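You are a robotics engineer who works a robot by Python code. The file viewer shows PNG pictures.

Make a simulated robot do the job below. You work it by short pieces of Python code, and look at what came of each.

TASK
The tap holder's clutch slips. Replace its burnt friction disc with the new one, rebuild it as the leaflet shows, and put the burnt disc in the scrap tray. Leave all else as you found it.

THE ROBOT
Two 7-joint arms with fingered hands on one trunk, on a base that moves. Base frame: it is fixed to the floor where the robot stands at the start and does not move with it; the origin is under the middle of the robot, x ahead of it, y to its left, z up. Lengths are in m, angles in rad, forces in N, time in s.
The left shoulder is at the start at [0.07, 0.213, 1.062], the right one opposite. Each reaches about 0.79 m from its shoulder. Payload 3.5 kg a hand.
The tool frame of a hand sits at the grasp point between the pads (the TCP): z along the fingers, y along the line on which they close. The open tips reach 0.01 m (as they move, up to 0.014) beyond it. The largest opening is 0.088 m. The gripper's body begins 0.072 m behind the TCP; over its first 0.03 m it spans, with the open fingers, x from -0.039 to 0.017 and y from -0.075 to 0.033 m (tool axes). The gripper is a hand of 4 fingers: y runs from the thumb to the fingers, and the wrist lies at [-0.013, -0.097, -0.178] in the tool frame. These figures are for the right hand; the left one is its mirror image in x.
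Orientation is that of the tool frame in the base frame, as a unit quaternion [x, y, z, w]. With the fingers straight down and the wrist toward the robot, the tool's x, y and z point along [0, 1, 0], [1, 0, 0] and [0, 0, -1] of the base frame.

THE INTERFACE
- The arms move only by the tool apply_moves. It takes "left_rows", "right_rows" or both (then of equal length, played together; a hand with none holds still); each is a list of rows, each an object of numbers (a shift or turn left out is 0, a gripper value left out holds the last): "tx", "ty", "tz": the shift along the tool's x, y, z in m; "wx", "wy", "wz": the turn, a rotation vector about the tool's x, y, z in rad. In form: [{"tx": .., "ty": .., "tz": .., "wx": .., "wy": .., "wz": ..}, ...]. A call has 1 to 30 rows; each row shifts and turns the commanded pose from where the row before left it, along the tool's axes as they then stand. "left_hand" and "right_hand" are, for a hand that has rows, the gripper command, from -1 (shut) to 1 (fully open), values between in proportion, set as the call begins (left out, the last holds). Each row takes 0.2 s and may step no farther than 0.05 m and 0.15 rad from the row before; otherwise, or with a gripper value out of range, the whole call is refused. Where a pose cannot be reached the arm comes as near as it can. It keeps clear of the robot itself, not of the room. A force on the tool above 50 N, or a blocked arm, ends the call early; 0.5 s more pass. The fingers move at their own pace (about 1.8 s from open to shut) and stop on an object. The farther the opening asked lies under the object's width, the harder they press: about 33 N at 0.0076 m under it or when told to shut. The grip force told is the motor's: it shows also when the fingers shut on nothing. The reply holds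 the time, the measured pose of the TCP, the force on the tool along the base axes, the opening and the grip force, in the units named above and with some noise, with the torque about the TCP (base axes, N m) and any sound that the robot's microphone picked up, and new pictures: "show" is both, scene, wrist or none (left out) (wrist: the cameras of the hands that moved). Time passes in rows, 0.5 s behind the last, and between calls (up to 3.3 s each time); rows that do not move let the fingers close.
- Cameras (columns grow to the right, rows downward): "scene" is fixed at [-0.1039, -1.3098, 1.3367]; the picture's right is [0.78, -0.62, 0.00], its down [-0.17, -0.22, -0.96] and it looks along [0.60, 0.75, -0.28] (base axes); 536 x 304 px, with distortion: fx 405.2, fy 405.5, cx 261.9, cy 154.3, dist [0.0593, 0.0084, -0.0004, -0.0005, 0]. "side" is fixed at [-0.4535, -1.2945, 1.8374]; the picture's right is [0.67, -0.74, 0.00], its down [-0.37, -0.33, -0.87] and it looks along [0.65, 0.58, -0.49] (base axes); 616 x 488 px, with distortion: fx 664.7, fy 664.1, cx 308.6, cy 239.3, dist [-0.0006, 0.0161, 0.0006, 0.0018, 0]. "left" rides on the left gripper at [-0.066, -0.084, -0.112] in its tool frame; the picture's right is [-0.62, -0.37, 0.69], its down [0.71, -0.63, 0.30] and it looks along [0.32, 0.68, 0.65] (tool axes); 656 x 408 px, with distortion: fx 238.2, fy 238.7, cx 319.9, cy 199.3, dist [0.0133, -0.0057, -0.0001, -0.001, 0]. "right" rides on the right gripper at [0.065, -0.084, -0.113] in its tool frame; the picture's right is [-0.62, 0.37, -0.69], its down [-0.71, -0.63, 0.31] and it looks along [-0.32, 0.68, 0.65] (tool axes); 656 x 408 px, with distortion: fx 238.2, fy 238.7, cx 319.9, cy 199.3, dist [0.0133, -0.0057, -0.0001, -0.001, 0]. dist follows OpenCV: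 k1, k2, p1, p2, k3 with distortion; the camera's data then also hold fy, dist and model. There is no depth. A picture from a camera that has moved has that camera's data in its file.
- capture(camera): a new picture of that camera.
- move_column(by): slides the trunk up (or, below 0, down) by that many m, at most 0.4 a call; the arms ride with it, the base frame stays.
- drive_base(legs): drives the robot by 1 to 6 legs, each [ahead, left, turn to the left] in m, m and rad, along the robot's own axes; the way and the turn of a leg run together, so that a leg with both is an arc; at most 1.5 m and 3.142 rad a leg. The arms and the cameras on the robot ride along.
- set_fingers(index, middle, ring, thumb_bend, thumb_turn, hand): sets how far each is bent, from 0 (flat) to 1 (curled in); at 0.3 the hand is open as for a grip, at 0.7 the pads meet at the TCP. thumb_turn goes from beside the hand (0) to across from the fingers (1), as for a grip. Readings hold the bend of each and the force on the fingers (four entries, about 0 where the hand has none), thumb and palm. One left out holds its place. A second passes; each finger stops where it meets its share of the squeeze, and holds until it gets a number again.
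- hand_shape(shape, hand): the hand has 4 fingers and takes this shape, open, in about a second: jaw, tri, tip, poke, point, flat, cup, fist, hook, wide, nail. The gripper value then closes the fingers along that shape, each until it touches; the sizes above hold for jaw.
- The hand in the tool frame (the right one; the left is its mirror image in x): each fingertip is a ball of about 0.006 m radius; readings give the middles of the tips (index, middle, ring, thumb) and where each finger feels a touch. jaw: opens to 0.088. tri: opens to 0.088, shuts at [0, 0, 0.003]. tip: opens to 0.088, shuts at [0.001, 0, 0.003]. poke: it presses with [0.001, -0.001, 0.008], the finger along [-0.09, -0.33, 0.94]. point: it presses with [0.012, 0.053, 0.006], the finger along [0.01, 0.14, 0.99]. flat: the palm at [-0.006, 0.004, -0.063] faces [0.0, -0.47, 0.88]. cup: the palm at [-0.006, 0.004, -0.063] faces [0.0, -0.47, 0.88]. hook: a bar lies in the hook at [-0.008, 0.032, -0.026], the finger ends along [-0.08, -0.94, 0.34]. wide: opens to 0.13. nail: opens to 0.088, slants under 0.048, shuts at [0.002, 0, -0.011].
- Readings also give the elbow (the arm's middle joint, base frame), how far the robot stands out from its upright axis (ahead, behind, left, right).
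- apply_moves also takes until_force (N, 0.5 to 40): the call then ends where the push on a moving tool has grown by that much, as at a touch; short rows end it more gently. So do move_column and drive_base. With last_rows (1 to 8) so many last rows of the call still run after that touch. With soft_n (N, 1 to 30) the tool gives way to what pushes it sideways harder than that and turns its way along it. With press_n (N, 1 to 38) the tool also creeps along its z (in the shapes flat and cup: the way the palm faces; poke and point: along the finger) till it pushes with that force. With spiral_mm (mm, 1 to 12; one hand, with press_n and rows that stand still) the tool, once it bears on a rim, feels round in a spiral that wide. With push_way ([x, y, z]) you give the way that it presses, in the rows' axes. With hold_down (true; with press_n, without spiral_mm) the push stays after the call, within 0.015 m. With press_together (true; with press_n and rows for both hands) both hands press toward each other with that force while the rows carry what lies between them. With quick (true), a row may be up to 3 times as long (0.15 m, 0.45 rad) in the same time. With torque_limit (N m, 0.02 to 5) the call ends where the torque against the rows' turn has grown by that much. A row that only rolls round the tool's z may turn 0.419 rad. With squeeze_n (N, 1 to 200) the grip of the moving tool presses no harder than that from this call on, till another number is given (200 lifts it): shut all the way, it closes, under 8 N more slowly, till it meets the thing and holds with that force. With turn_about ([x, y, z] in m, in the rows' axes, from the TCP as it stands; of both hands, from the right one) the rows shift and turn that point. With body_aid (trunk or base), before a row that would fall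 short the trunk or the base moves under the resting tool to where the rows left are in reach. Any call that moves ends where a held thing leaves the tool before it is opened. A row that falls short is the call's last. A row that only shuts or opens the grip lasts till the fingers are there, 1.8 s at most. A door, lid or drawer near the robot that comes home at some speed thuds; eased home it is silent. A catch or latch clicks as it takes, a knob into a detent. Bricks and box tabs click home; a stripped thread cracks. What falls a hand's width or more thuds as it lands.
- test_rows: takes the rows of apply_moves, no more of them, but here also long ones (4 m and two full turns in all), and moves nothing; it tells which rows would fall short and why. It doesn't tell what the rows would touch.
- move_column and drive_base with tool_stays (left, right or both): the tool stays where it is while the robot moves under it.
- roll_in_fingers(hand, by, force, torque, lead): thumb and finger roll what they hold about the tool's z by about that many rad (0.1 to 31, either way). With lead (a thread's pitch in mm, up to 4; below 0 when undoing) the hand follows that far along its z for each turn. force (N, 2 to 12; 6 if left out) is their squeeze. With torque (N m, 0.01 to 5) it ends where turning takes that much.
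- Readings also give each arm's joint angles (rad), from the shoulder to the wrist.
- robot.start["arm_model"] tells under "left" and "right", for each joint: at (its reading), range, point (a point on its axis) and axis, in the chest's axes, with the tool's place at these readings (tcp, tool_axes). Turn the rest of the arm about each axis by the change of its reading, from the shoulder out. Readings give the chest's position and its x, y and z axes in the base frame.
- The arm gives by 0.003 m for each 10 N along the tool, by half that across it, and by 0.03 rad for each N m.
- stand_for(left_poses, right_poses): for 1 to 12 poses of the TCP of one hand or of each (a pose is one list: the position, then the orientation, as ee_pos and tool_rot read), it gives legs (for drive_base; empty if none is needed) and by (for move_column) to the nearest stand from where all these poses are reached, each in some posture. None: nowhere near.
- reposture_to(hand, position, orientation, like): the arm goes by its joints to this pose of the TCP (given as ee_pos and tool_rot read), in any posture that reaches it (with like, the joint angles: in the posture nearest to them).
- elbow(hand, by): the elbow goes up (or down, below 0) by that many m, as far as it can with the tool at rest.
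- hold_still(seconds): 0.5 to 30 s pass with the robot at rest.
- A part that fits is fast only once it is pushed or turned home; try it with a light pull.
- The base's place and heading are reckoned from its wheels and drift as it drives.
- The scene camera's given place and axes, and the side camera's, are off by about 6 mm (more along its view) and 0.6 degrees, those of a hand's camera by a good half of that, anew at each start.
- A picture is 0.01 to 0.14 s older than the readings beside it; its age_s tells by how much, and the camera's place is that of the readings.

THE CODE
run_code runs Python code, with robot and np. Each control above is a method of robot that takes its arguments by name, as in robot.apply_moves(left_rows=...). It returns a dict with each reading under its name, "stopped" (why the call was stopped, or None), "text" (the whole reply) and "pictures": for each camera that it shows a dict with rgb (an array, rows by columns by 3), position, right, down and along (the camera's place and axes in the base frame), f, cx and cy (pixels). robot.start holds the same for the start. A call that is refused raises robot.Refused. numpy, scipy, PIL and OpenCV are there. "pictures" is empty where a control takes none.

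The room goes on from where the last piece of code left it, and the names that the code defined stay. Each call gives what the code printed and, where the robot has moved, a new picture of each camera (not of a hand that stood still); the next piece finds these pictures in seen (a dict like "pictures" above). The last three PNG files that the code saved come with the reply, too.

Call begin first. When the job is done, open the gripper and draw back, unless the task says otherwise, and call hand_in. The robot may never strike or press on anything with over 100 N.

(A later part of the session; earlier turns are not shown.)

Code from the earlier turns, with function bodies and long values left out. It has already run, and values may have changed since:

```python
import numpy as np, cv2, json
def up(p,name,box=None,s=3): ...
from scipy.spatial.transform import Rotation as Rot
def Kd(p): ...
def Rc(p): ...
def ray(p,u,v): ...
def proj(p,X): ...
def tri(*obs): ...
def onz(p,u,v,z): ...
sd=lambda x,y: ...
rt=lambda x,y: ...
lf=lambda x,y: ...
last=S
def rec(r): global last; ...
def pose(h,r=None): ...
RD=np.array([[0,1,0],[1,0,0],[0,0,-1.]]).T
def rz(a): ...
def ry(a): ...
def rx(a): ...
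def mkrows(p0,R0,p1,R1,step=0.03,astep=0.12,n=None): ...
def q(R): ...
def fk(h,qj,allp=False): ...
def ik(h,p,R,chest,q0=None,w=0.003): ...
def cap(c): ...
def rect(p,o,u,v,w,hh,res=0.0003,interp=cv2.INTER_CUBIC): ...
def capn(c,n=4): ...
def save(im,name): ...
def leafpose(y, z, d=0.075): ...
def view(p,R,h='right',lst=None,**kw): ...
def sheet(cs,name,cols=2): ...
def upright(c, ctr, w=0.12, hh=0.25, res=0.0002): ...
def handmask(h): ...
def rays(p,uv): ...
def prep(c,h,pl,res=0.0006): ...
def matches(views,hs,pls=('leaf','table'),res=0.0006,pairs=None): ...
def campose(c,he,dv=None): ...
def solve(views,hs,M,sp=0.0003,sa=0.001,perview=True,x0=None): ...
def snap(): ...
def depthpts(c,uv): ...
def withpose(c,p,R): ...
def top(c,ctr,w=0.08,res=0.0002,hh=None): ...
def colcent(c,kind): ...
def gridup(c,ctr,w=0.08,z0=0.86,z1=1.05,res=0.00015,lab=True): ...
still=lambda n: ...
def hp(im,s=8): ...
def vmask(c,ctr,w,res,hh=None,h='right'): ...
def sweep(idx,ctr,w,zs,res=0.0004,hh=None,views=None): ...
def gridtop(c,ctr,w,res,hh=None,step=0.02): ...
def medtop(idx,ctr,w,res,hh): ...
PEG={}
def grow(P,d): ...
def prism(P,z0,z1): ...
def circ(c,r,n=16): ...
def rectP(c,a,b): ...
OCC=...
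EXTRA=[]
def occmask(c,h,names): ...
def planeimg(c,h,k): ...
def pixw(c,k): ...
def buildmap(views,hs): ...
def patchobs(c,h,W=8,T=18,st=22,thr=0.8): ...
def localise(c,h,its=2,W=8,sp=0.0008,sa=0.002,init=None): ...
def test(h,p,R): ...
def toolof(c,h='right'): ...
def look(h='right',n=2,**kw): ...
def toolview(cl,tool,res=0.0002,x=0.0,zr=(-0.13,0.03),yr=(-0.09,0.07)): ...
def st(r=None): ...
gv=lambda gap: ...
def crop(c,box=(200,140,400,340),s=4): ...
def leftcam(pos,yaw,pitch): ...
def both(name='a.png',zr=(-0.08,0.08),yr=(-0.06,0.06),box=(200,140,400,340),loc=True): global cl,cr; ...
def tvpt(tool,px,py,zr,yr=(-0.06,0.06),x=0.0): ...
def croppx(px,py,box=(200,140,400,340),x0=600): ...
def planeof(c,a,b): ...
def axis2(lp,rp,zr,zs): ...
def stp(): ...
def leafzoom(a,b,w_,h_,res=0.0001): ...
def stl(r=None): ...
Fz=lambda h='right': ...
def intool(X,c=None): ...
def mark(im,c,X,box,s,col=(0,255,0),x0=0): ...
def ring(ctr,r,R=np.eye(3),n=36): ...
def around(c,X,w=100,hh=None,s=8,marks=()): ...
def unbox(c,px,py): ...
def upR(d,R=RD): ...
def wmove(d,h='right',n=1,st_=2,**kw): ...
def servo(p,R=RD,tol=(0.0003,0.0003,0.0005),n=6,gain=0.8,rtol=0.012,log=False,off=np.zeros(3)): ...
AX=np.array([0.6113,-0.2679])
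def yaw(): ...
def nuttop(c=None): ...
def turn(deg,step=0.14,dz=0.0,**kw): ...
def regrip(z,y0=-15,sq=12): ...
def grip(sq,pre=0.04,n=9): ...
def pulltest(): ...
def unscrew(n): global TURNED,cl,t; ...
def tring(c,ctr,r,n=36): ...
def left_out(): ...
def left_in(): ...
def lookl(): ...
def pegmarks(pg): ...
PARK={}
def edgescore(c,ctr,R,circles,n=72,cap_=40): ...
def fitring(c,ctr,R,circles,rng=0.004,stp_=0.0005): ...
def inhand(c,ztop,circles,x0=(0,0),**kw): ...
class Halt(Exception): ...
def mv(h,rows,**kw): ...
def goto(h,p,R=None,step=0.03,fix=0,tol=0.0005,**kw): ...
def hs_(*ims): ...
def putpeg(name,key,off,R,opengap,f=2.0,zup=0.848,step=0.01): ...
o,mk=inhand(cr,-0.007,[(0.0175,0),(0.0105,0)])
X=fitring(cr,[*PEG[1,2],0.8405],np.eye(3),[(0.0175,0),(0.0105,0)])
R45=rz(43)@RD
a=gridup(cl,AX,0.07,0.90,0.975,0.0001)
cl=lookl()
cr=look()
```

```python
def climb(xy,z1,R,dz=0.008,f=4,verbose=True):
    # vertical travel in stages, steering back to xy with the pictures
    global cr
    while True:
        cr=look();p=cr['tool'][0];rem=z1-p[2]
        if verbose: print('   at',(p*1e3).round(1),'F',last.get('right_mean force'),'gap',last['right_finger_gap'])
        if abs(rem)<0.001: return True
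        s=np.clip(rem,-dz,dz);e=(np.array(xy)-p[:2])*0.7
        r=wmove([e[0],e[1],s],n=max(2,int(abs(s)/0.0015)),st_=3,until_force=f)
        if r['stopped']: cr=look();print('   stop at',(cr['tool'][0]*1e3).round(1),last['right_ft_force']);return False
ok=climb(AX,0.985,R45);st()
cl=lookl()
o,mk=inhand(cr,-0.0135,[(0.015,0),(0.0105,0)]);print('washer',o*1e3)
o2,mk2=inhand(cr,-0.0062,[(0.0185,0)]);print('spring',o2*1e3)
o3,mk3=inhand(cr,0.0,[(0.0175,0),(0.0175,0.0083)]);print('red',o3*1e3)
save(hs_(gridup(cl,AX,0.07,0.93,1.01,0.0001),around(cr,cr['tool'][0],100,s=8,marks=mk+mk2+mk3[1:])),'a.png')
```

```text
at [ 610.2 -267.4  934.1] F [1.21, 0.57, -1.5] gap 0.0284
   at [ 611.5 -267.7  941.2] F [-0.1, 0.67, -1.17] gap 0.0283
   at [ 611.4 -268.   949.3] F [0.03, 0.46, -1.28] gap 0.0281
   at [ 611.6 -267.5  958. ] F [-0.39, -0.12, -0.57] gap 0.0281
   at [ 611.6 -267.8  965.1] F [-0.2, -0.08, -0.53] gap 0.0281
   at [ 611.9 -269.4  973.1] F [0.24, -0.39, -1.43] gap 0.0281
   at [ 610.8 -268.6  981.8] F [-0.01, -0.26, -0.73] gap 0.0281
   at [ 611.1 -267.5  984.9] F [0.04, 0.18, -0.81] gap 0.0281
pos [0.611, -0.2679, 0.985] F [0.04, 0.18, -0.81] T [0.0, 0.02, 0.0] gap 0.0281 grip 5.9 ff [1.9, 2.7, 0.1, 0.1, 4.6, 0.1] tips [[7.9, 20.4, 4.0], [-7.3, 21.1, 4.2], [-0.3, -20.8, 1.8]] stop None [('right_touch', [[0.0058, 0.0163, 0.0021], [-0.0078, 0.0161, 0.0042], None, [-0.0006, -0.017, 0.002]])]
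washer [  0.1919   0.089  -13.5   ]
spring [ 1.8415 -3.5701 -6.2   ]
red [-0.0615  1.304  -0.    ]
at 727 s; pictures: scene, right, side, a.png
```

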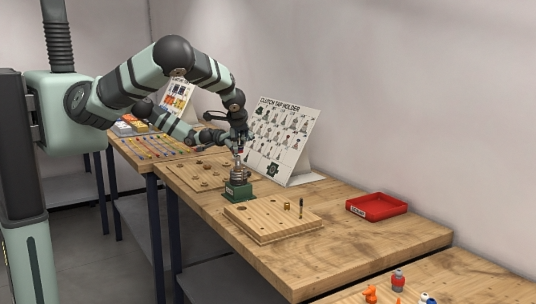

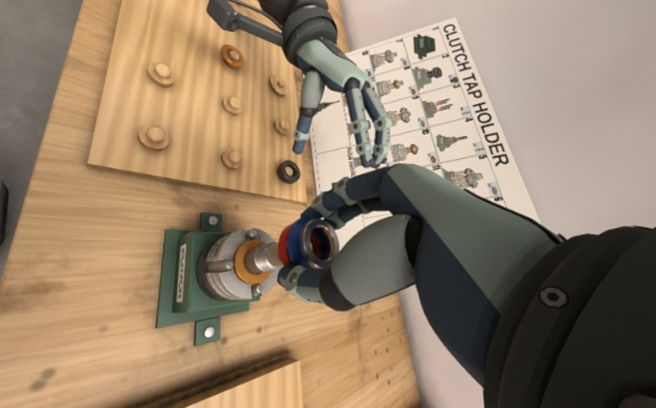

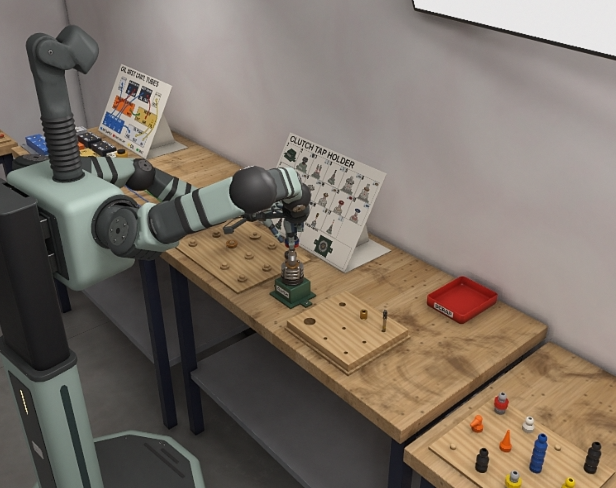

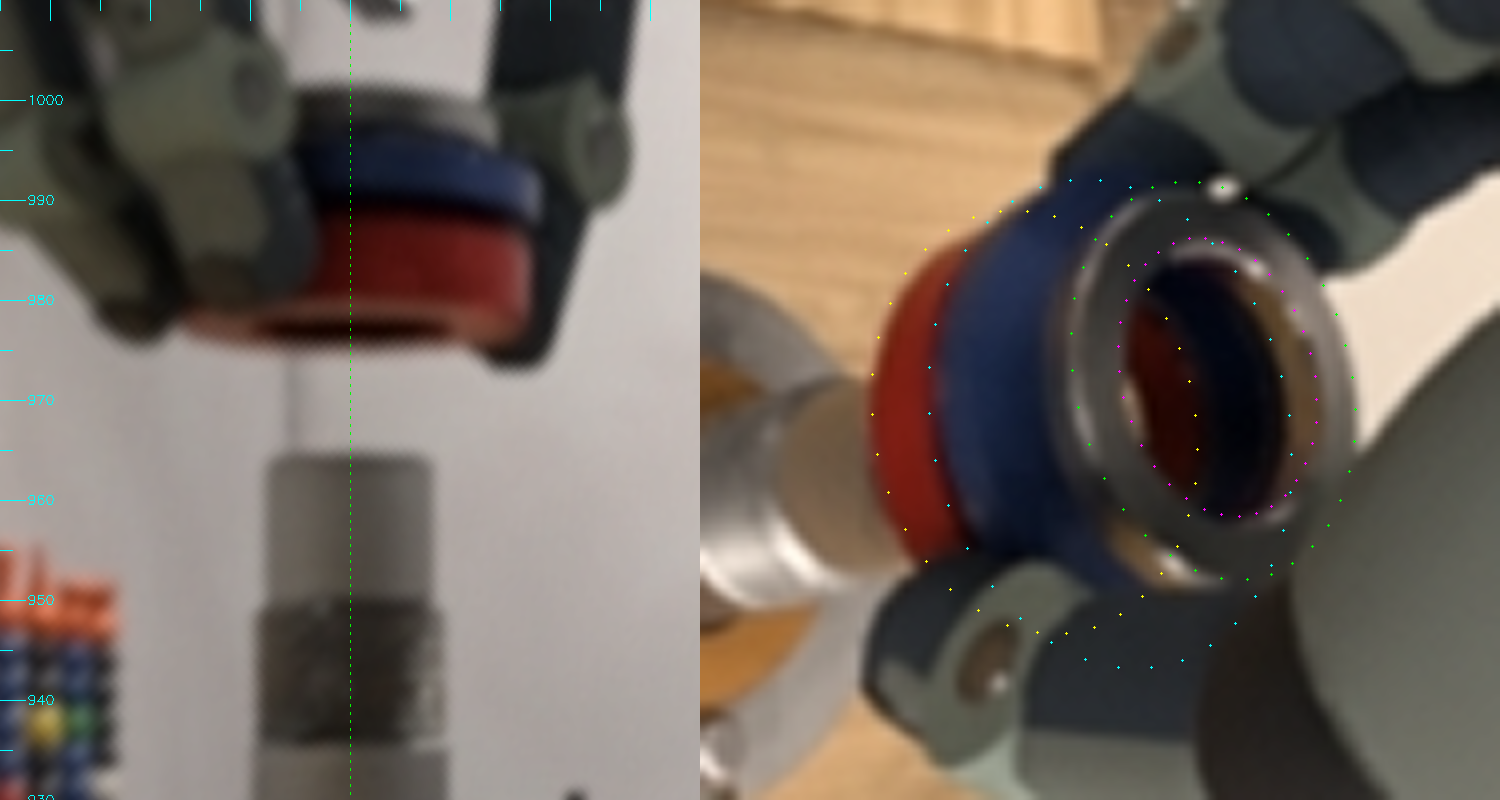

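```python
def glide(p,R=None,vmax=0.008,h='right',**kw):
    # straight, eased move
    p=np.array(p,float);p0,R0=pose(h);R=R0 if R is None else R
    L=np.linalg.norm(p-p0);rv=Rot.from_matrix(R0.T@R).as_rotvec();n=int(max(4,np.ceil(max(L/vmax,np.linalg.norm(rv)/0.05)*1.4)))
    n=min(n,28);w=np.minimum(1,np.minimum(np.arange(n)+1,n-np.arange(n))/max(1,n*0.28));w/=w.sum()
    rows=[];Rk=R0.copy()
    for s in w:
        t=Rk.T@((p-p0)*s);a=rv*s;rows.append(dict(tx=t[0],ty=t[1],tz=t[2],wx=a[0],wy=a[1],wz=a[2]));Rk=Rk@Rot.from_rotvec(a).as_matrix()
    r=mv(h,rows+still(2),**kw)
    if r['stopped']: st(r);raise Halt('touch in glide')
    return r
left_out()
pg=PEG[1,0];offr=np.array([0.0,0.0005,0.0081])
glide([*pg,0.985],R45);cr=look();a=around(cr,cr['tool'][0],100,s=5)
glide([*pg,0.865],R45);cr=look();b=around(cr,cr['tool'][0],100,s=5);st()
save(hs_(a,b),'a.png')
```

```text
pos [0.6469, -0.1277, 0.8643] F [-0.12, 0.25, -0.43] T [-0.01, -0.01, 0.0] gap 0.0281 grip 6.2 ff [1.8, 2.8, 0.1, 0.0, 4.5, 0.1] tips [[7.9, 20.4, 4.0], [-7.3, 21.1, 4.2], [-0.3, -20.8, 1.8]] stop None [('right_touch', [[0.005, 0.0152, 0.0031], [-0.007, 0.016, 0.0041], None, [-0.0001, -0.0172, 0.0021]])]
at 742 s; pictures: scene, right, left, side, a.png
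```

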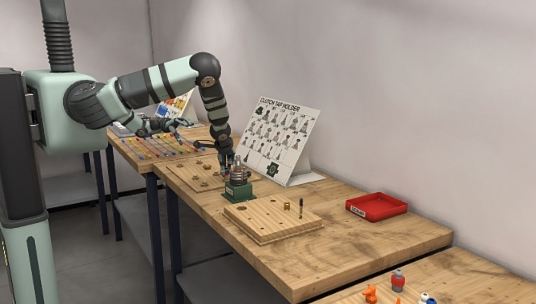

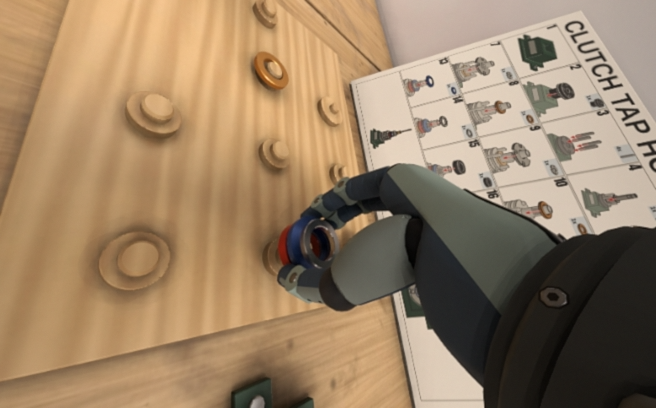

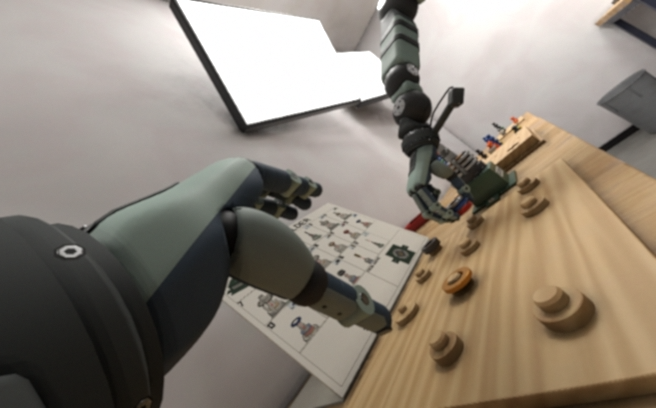

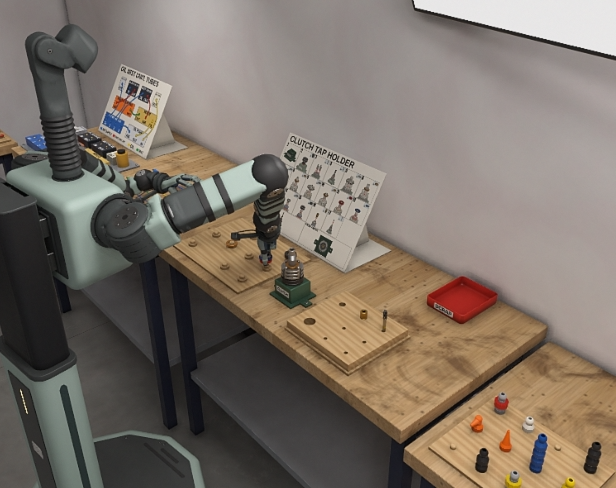

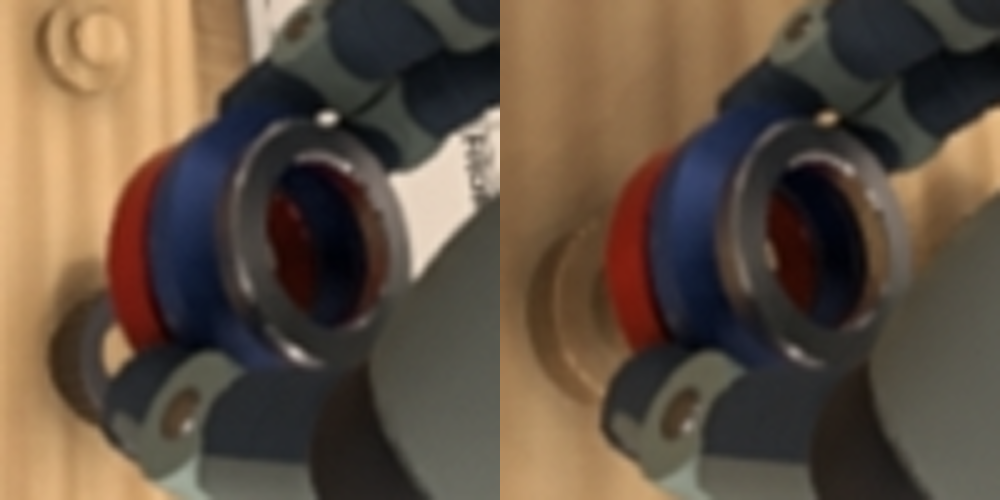

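```python
putpeg('red',(1,0),offr,R45,0.046,f=2.0)
cr=look();cl=lookl();pg=PEG[1,0]
X=fitring(cr,[*pg,0.836+0.0216],np.eye(3),[(0.015,0),(0.0102,0)]);print(X,pg);PARK['red']['at']=X
save(hs_(gridup(cl,pg,0.06,0.82,0.88,0.0001),around(cr,X,100,s=6,marks=[ring(X,0.015),ring(X-[0,0,0.0216],0.0175)])),'a.png')
EXTRA.append(prism(circ(pg,0.021),0.83,0.86))
```

```text
servo 4 err mm [-0.09  0.56 -0.5 ] mrad [-1. -4. -6.] sd 0.18
  (touch stop: stopped in row 1)
touch True underside at [ 0.649  -0.1318  0.8355] F [0.1, 1.8, 0.2] 0.0281
[ 0.6486 -0.1335  0.8576] [ 0.6486 -0.1312]
at 752 s; pictures: scene, right, side, a.png
```

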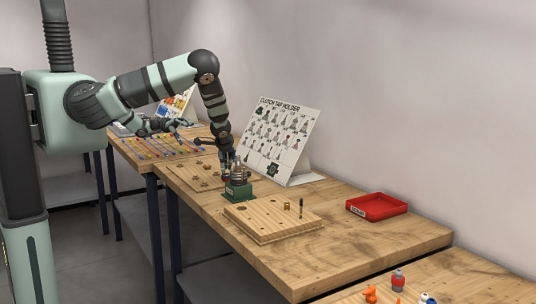

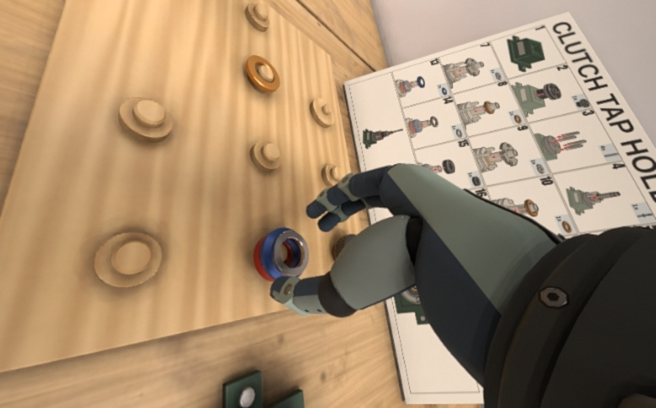

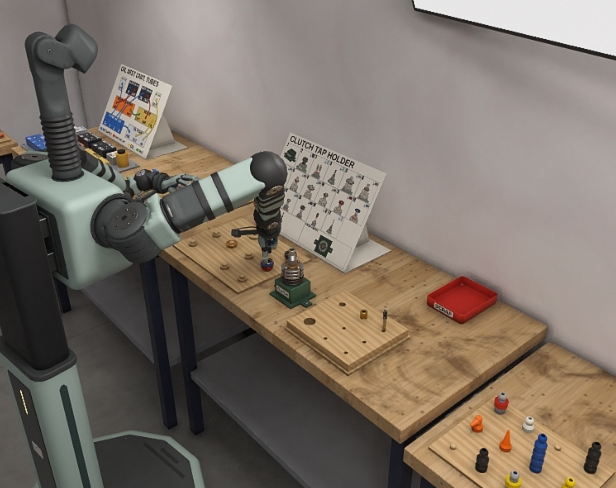

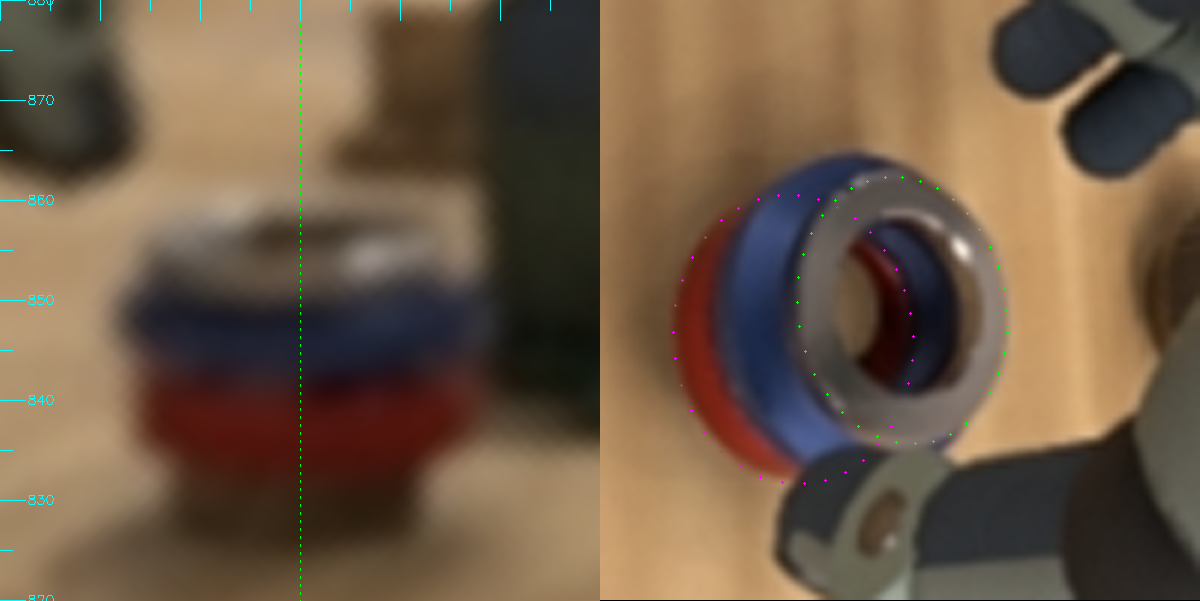

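```python
def toholder(R,gap,z=1.0):
    p0=pose('right')[0]
    if p0[2]<0.98: goto('right',[p0[0],p0[1],0.995],None,step=0.02)
    goto('right',[*AX,z],R,right_hand=gv(gap));left_in()
toholder(R45,0.07)
servo([*AX,0.99],R45,tol=0.001,n=2)
goto('right',[*AX,0.935],R45,until_force=2);cr=servo([*AX,0.935],R45,tol=0.0007,n=2)
save(gridtop(cr,[*AX,0.914],0.09,0.00012,step=0.01),'b.png')
goto('right',[*AX,0.9155],R45,until_force=2)
cr=servo([*AX,0.9143],R45,tol=(0.0005,0.0005,0.0004),gain=0.6);cl=lookl();st()
save(hs_(gridup(cl,AX,0.09,0.885,0.97,0.00012),around(cr,cr['tool'][0],140,s=5)),'a.png')
```

```text
servo 2 err mm [ 0.67 -0.79 -0.61] mrad [1. 3. 4.] sd 0.23
servo 1 err mm [-0.04  0.12  0.25] mrad [-5.  0. -0.] sd 0.17
servo 3 err mm [0.07 0.06 0.18] mrad [-5.  0. -0.] sd 0.16
pos [0.6107, -0.2691, 0.9154] F [0.06, -0.24, -0.16] T [0.04, 0.01, 0.01] gap 0.0708 grip 0.2 ff [0.0, 0.0, 0.0, 0.1, 0.1, 0.1] tips [[7.3, 39.9, 3.5], [-7.1, 40.1, 4.4], [-0.3, -42.6, 2.9]] stop None []
at 769 s; pictures: scene, right, left, side, b.png, a.png
```

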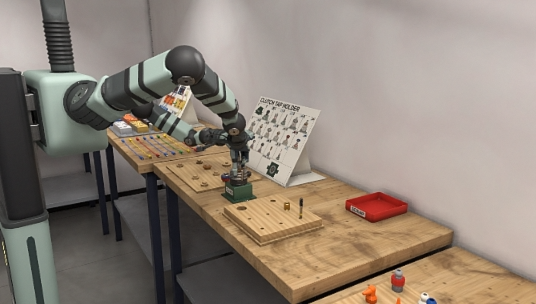

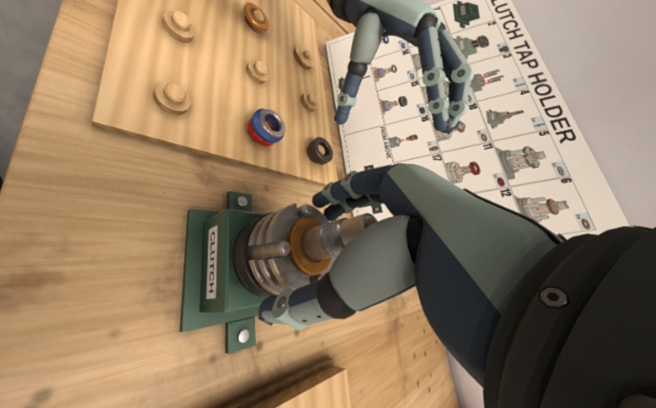

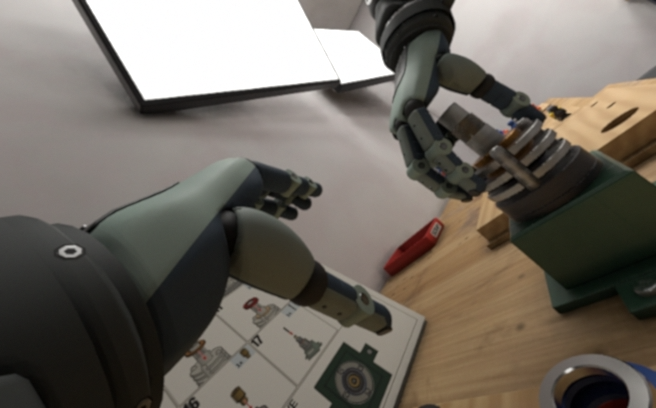

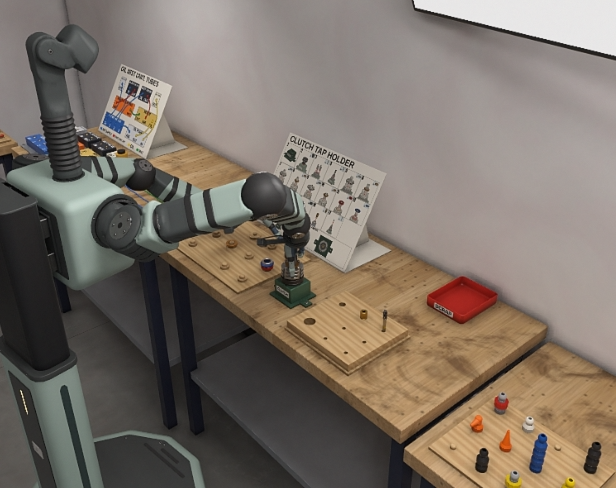

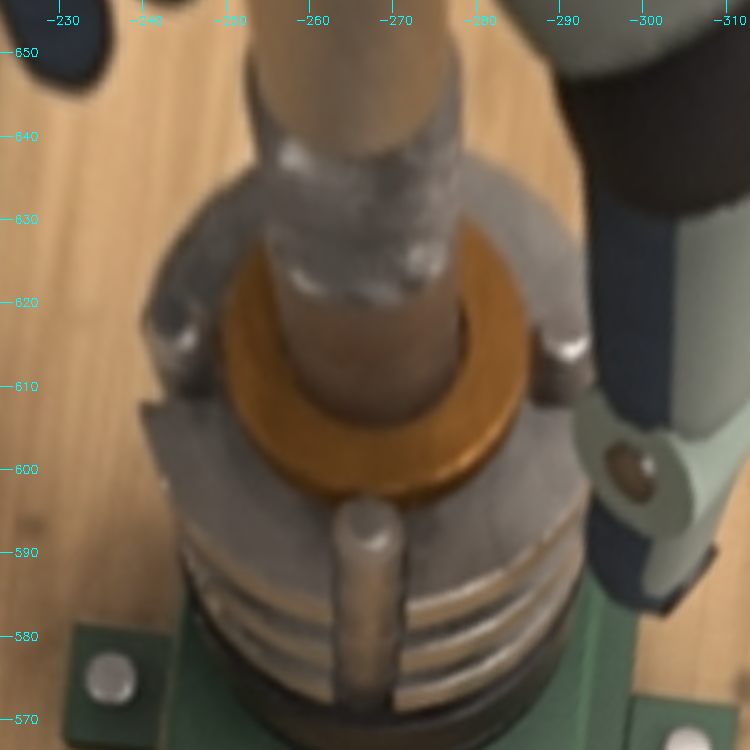

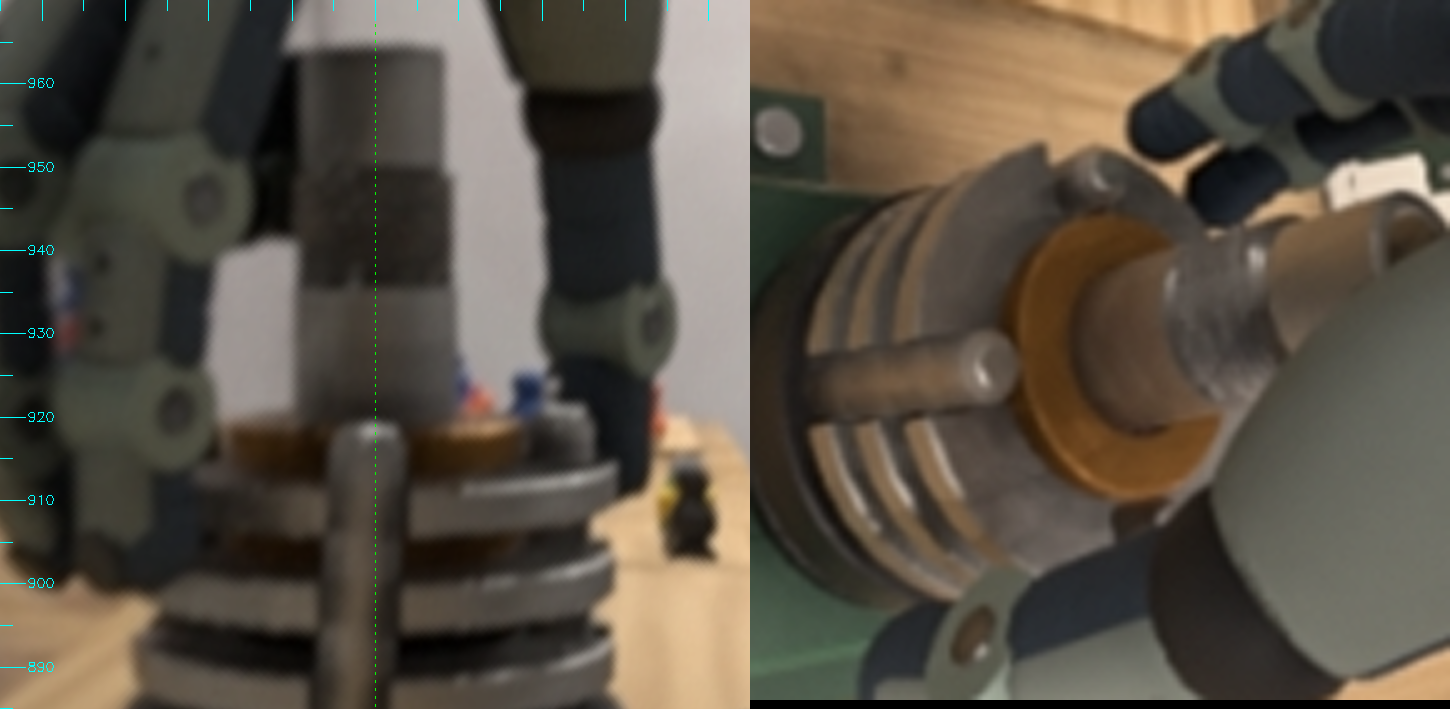

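```python
grip(10,pre=0.062);st();cr=look();P9=cr;print(cr['tool'][0])
ok=climb(AX,0.922,R45,dz=0.004);st()
cl=lookl();a=gridup(cl,AX,0.08,0.895,0.97,0.00011)
if ok:
    ok=climb(AX,0.982,R45);st();cl=lookl()
    P9b=cr
    o,mk=inhand(cr,0.0003,[(0.0287,0)]);print('plate',o*1e3)
    o2,mk2=inhand(cr,-0.0045,[(0.0175,0),(0.0103,0)]);print('disc',o2*1e3)
    save(around(cr,cr['tool'][0],130,s=6,marks=mk+mk2),'b.png')
save(hs_(a,gridup(cl,AX,0.08,0.93,1.005,0.00011)),'a.png')
```

```text
pos [0.6106, -0.2691, 0.9154] F [-0.11, 0.08, -0.02] T [-0.01, 0.01, -0.02] gap 0.0537 grip 9.8 ff [4.0, 4.8, 0.0, 0.0, 8.7, 0.0] tips [[6.4, 31.9, 3.7], [-6.8, 32.2, 4.1], [0.4, -32.7, 2.7]] stop None [('right_touch', [[0.0055, 0.0278, 0.0039], [-0.0077, 0.0279, 0.0038], None, [0.0005, -0.0288, 0.0024]])]
[ 0.6112 -0.268   0.9141]
   at [ 611.1 -268.   914.1] F [-0.11, 0.08, -0.02] gap 0.0537
   at [ 611.6 -268.1  917.8] F [-0.43, 1.0, -1.31] gap 0.0538
   at [ 611.5 -267.9  921.3] F [-0.22, 0.61, -0.8] gap 0.0538
pos [0.6115, -0.2685, 0.921] F [-0.22, 0.61, -0.8] T [-0.01, -0.02, 0.02] gap 0.0538 grip 10.1 ff [3.9, 5.0, 0.0, 0.0, 8.8, 0.1] tips [[6.4, 31.9, 3.7], [-6.8, 32.2, 4.1], [0.4, -32.7, 2.7]] stop None [('right_touch', [[0.0062, 0.0273, 0.0042], [-0.007, 0.0284, 0.0044], None, [-0.0005, -0.0292, 0.0025]])]
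   at [ 611.5 -267.9  921.3] F [-0.22, 0.61, -0.8] gap 0.0538
   at [ 611.9 -267.4  930.4] F [-0.91, 0.13, -1.5] gap 0.0537
   at [ 610.8 -267.9  938.8] F [-0.03, 0.22, -0.94] gap 0.0538
   at [ 611.  -268.7  946.8] F [0.64, 0.89, -1.18] gap 0.0537
   at [ 611.  -267.1  954.9] F [-0.38, -0.06, -0.46] gap 0.0508
   at [ 611.3 -268.7  962.1] F [-0.41, -0.2, -0.72] gap 0.051
   at [ 611.5 -267.4  971.2] F [0.02, -0.15, -1.11] gap 0.0509
   at [ 610.6 -268.6  979. ] F [-0.09, -0.05, -1.11] gap 0.0509
   at [ 609.6 -267.8  981. ] F [-0.03, 0.01, -0.95] gap 0.051
pos [0.6106, -0.2672, 0.9822] F [-0.03, 0.01, -0.95] T [-0.02, 0.01, 0.0] gap 0.051 grip 9.8 ff [3.7, 5.4, 0.1, 0.0, 9.0, 0.1] tips [[7.2, 32.6, 3.3], [-6.9, 31.9, 3.2], [0.1, -33.1, 1.7]] stop None [('right_touch', [[0.0065, 0.0285, 0.0037], [-0.0077, 0.0276, 0.0025], None, [-0.0002, -0.0293, 0.0023]])]
plate [-1.2395  0.5524  0.3   ]
disc [-0.8666 -0.2852 -4.5   ]
at 790 s; pictures: scene, right, side, b.png, a.png
```

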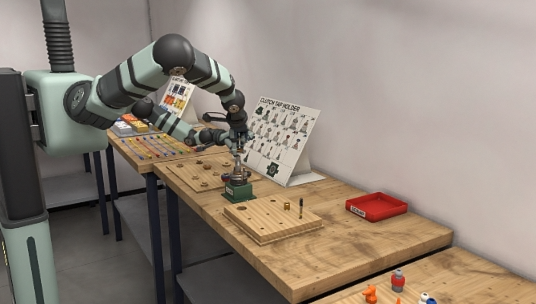

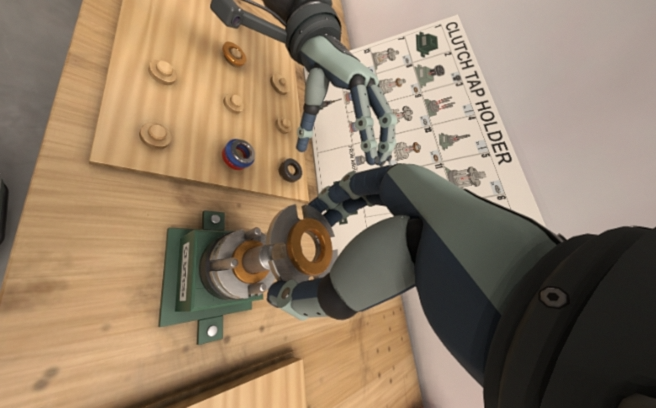

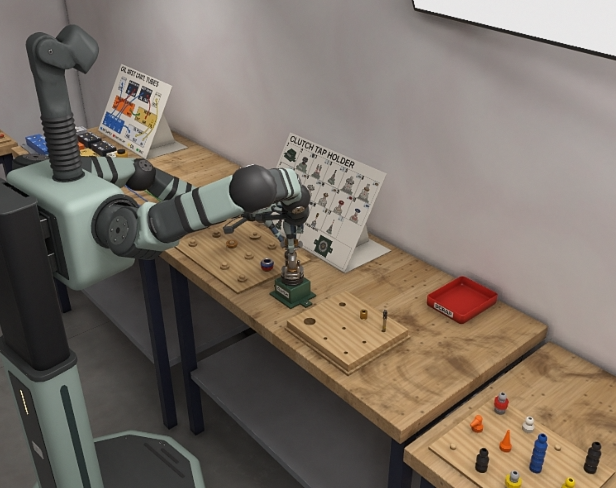

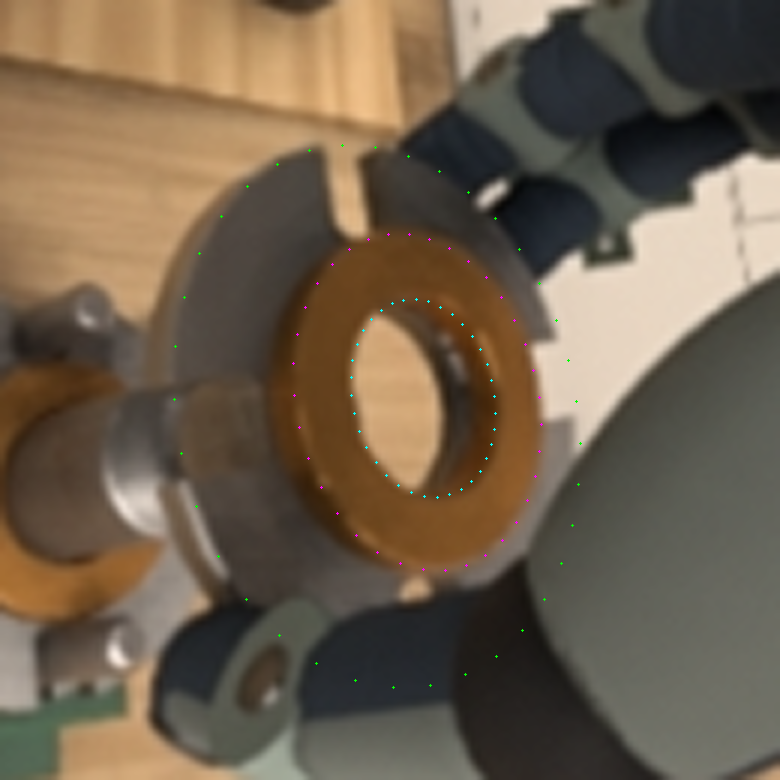

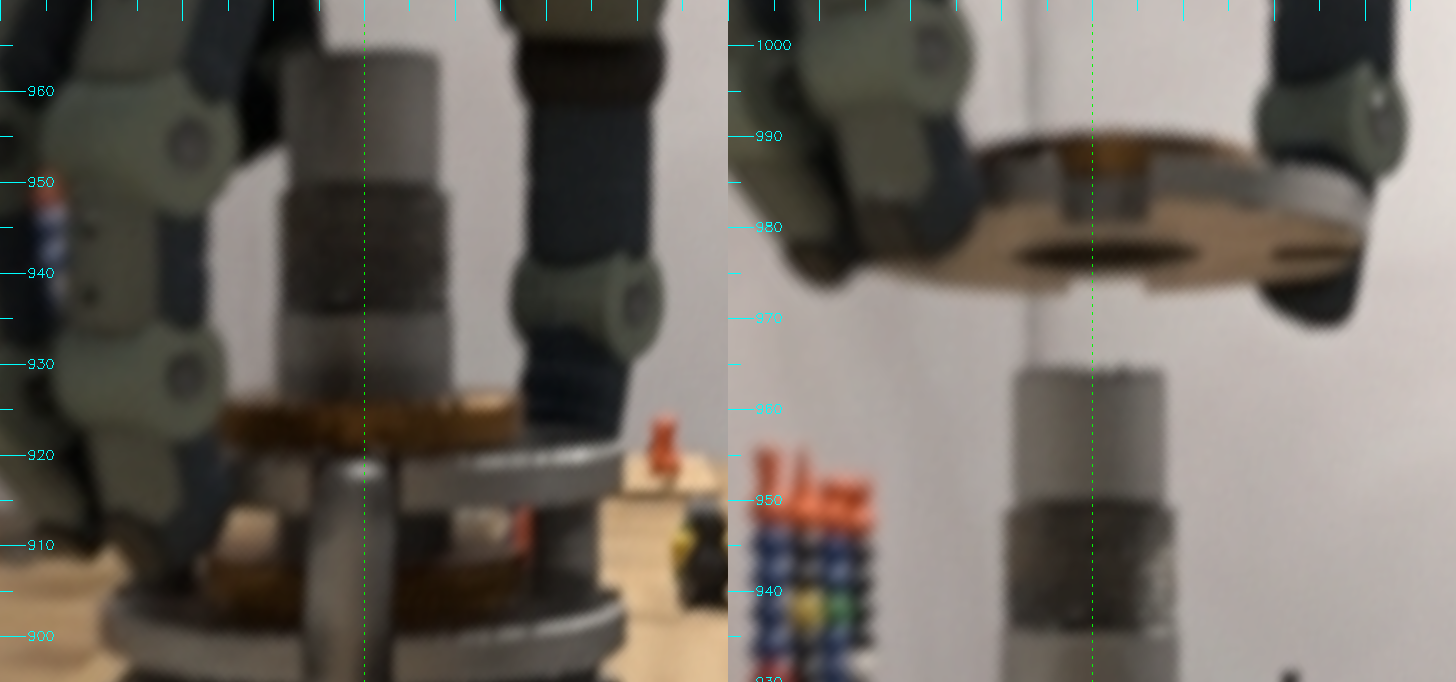

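```python
left_out()
pg=PEG[1,1];off9=np.array([-0.0008,0.0,0.0052])
glide([*pg,0.985],R45,vmax=0.012);glide([*pg,0.862],R45,vmax=0.012);st()
putpeg('p9',(1,1),off9,R45,0.07,f=2.0)
cr=look();X=fitring(cr,[*pg,0.836+0.0098],np.eye(3),[(0.0175,0),(0.0103,0)]);print(X,pg);PARK['p9']['at']=X
save(gridtop(cr,[*pg,0.8408],0.08,0.00014,step=0.01),'b.png')
EXTRA.append(prism(circ(pg,0.032),0.83,0.847))
toholder(R45,0.07)
servo([*AX,0.99],R45,tol=0.001,n=2)
goto('right',[*AX,0.925],R45,until_force=2);cr=servo([*AX,0.925],R45,tol=0.0007,n=2)
r=wmove([0,0,-0.0205],n=14,st_=3,until_force=2.5);st()
cr=look();print(cr['tool'][0]);cl=lookl()
save(hs_(gridup(cl,AX,0.09,0.875,0.985,0.00014),around(cr,cr['tool'][0],140,s=5)),'a.png')
```

```text
pos [0.6594, -0.0481, 0.8621] F [0.0, 0.52, -1.2] T [0.01, 0.01, 0.01] gap 0.0516 grip 9.9 ff [3.5, 5.7, 0.1, 0.0, 9.0, 0.0] tips [[7.2, 32.6, 3.3], [-6.5, 32.5, 2.6], [-0.8, -33.7, 1.9]] stop None [('right_touch', [[0.0071, 0.0276, 0.0029], [-0.0067, 0.0274, 0.003], None, [-0.0015, -0.0293, 0.002]])]
servo 2 err mm [ 0.23  0.19 -0.3 ] mrad [-3. -0. -1.] sd 0.26
  (touch stop: stopped in row 1)
touch True underside at [ 0.6585 -0.0474  0.8352] F [0.0, 0.6, -1.2] 0.052
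[ 0.6578 -0.0472  0.8458] [ 0.6594 -0.0471]
servo 2 err mm [-0.03 -1.17 -0.83] mrad [ 0. -2.  0.] sd 0.23
servo 1 err mm [-0.65  0.03  0.05] mrad [-0. -1.  0.] sd 0.17
pos [0.6099, -0.2671, 0.9064] F [-0.08, 0.17, 0.2] T [-0.01, 0.0, 0.01] gap 0.0708 grip 0.1 ff [0.0, 0.0, 0.0, 0.1, 0.0, 0.0] tips [[7.4, 41.1, 3.9], [-7.1, 40.9, 2.6], [0.9, -42.0, 3.0]] stop None []
[ 0.6109 -0.2675  0.9056]
at 832 s; pictures: scene, right, side, b.png, a.png
```

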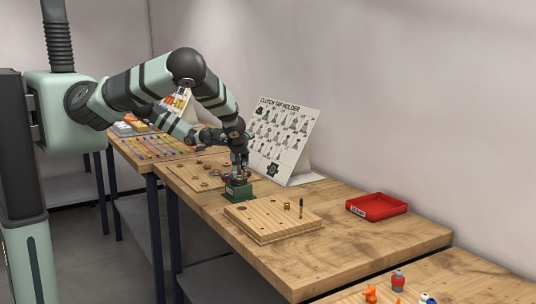

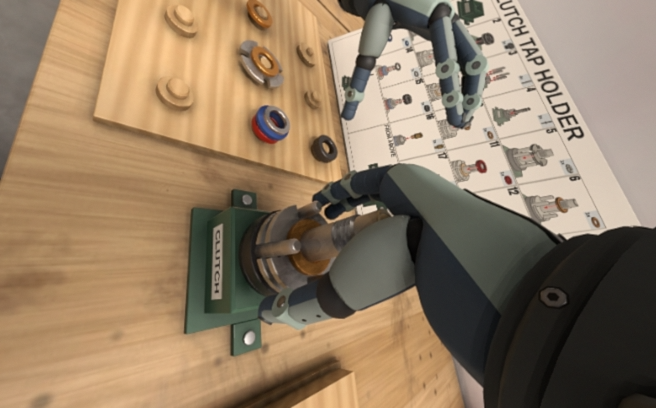

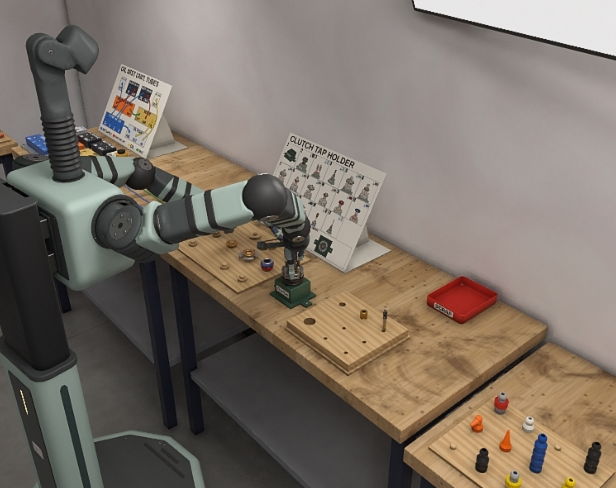

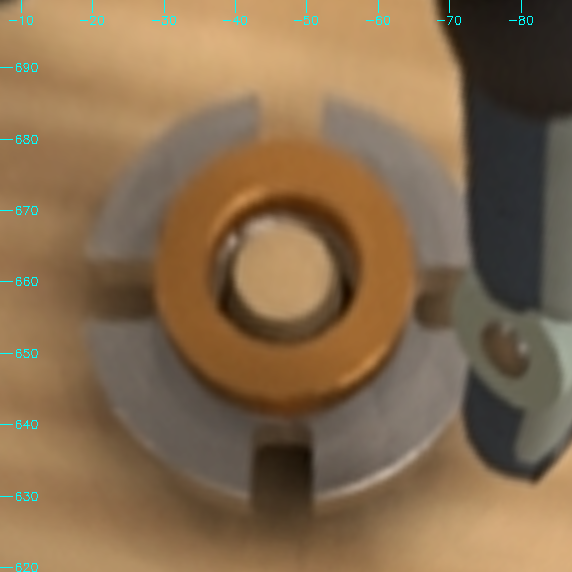

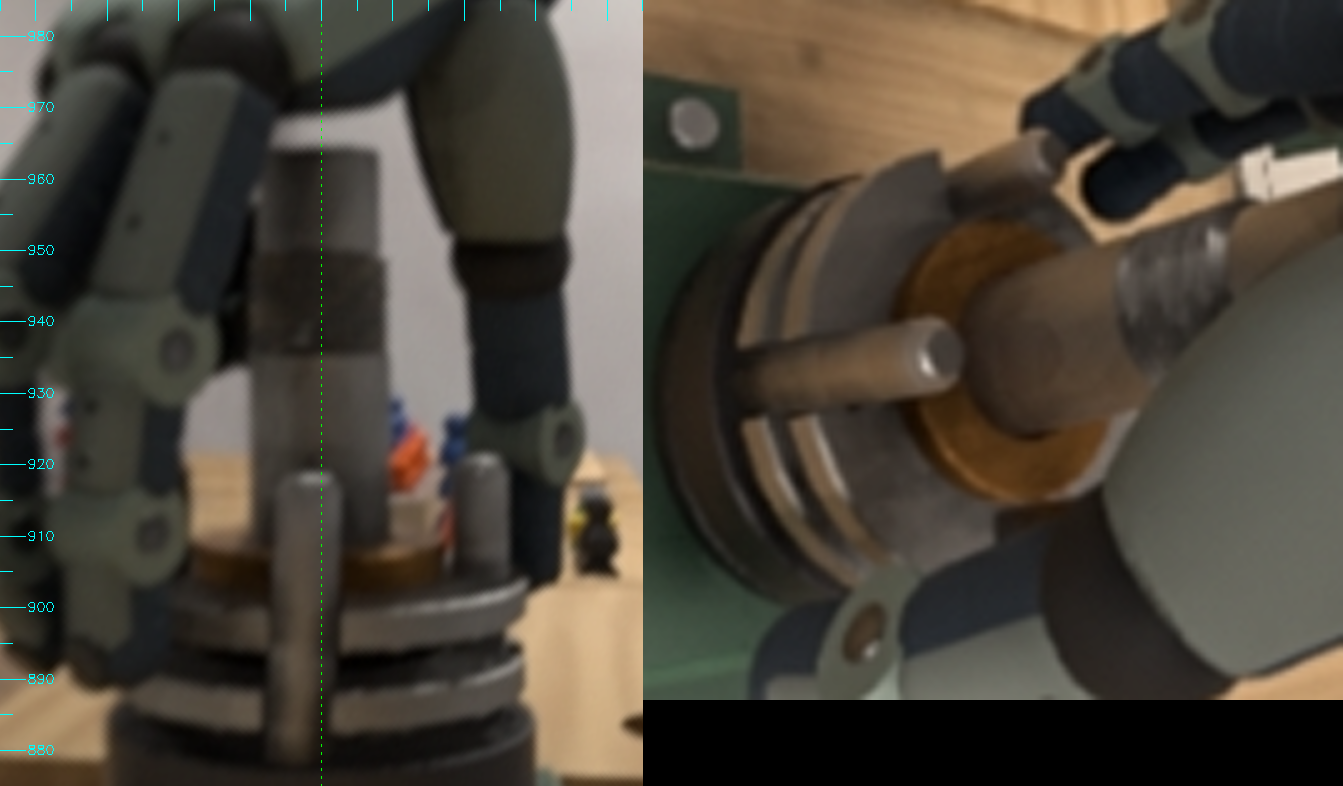

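```python
r=wmove([0,0,-0.0125],n=13,st_=3,until_force=2.0);st();print(r['right_touch'] if 'right_touch' in r else None)
cr=look();print(cr['tool'][0]);cl=lookl()
save(gridup(cl,AX,0.09,0.865,0.985,0.00014),'a.png')
r=wmove([0,0,0.905-cr['tool'][0][2]],n=4)
```

```text
(touch stop: stopped in row 8)
pos [0.6118, -0.2674, 0.9002] F [0.9, -0.1, 1.3] T [-0.04, 0.07, 0.01] gap 0.0708 grip 0.0 ff [0.0, 0.0, 0.0, 0.0, 0.0, 1.2] tips [[7.4, 41.1, 3.9], [-7.1, 40.9, 2.6], [0.9, -42.0, 3.0]] stop stopped in row 8 (right hand): the force on the tool changed by as much as was asked; the commanded pose now lies on the row's line, as far along as the tool got []
None
[ 0.6118 -0.2674  0.8995]
at 836 s; pictures: scene, side, a.png
```

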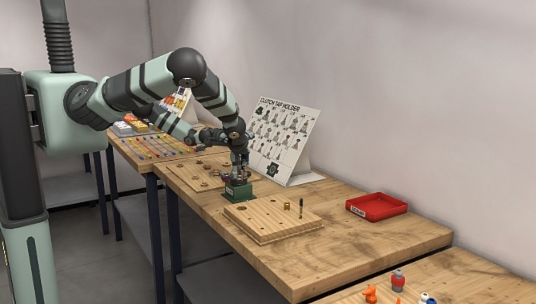

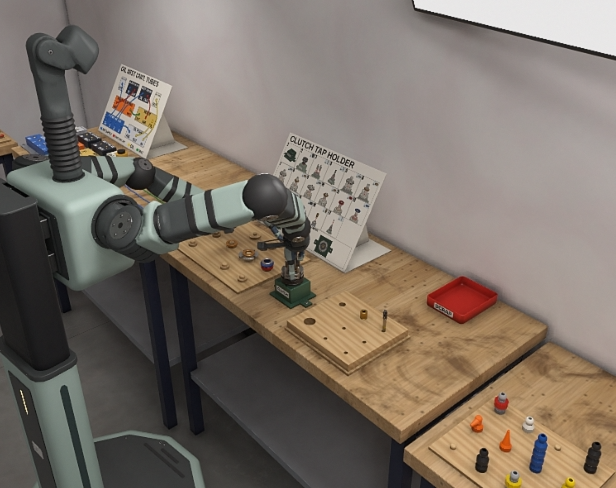

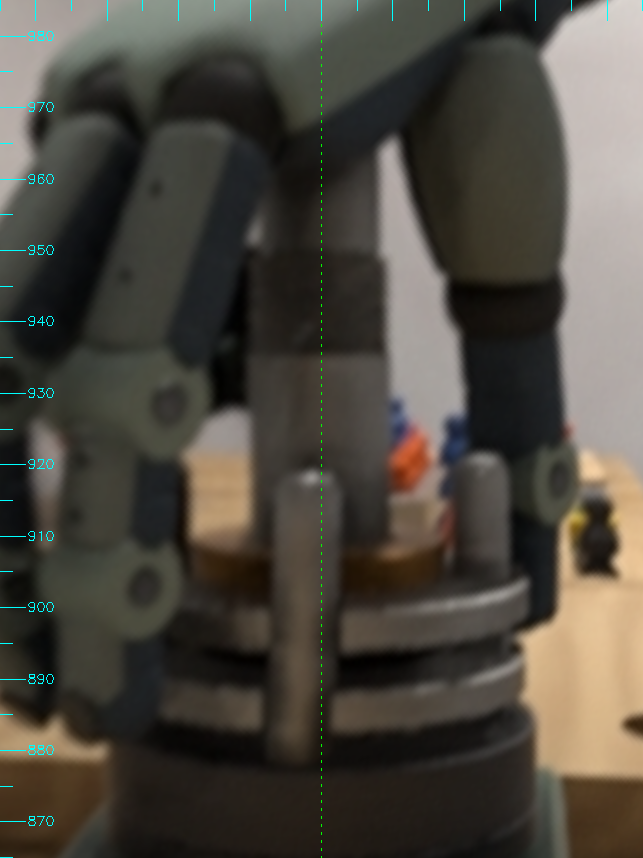

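```python
mv('right',still(4),right_hand=gv(0.086))
def probe(dy,dx=0.0,R=R45,z0=0.904,dz=0.0135):
    tg=np.array([*AX,z0])+R45@np.array([dx,dy,0])
    goto('right',tg,R,until_force=2.5,step=0.004);c=servo(tg,R,tol=0.0006,n=3,gain=0.6)
    r=wmove([0,0,-dz],n=14,st_=3,until_force=2.0);c=look();print('probe',dy,dx,bool(r['stopped']),c['tool'][0],R45.T@(c['tool'][0]-[*AX,0.964]),r['right_finger forces'],r['right_ft_force'])
    im=gridup(lookl(),AX,0.10,0.865,0.985,0.00016)
    wmove([0,0,z0-c['tool'][0][2]],n=4);return im
a=probe(0.009)
save(a,'a.png')
```

```text
servo 3 err mm [ 0.28 -0.24  0.11] mrad [-0. -1.  0.] sd 0.15
  (touch stop: stopped in row 1)
probe 0.009 0.0 True [ 0.6178 -0.2617  0.8925] [0.0001 0.009  0.0715] [0.0, 0.0, 0.0, 0.0, 1.0, 0.9] [-0.7, 0.5, 0.5]
at 849 s; pictures: scene, right, side, a.png
```

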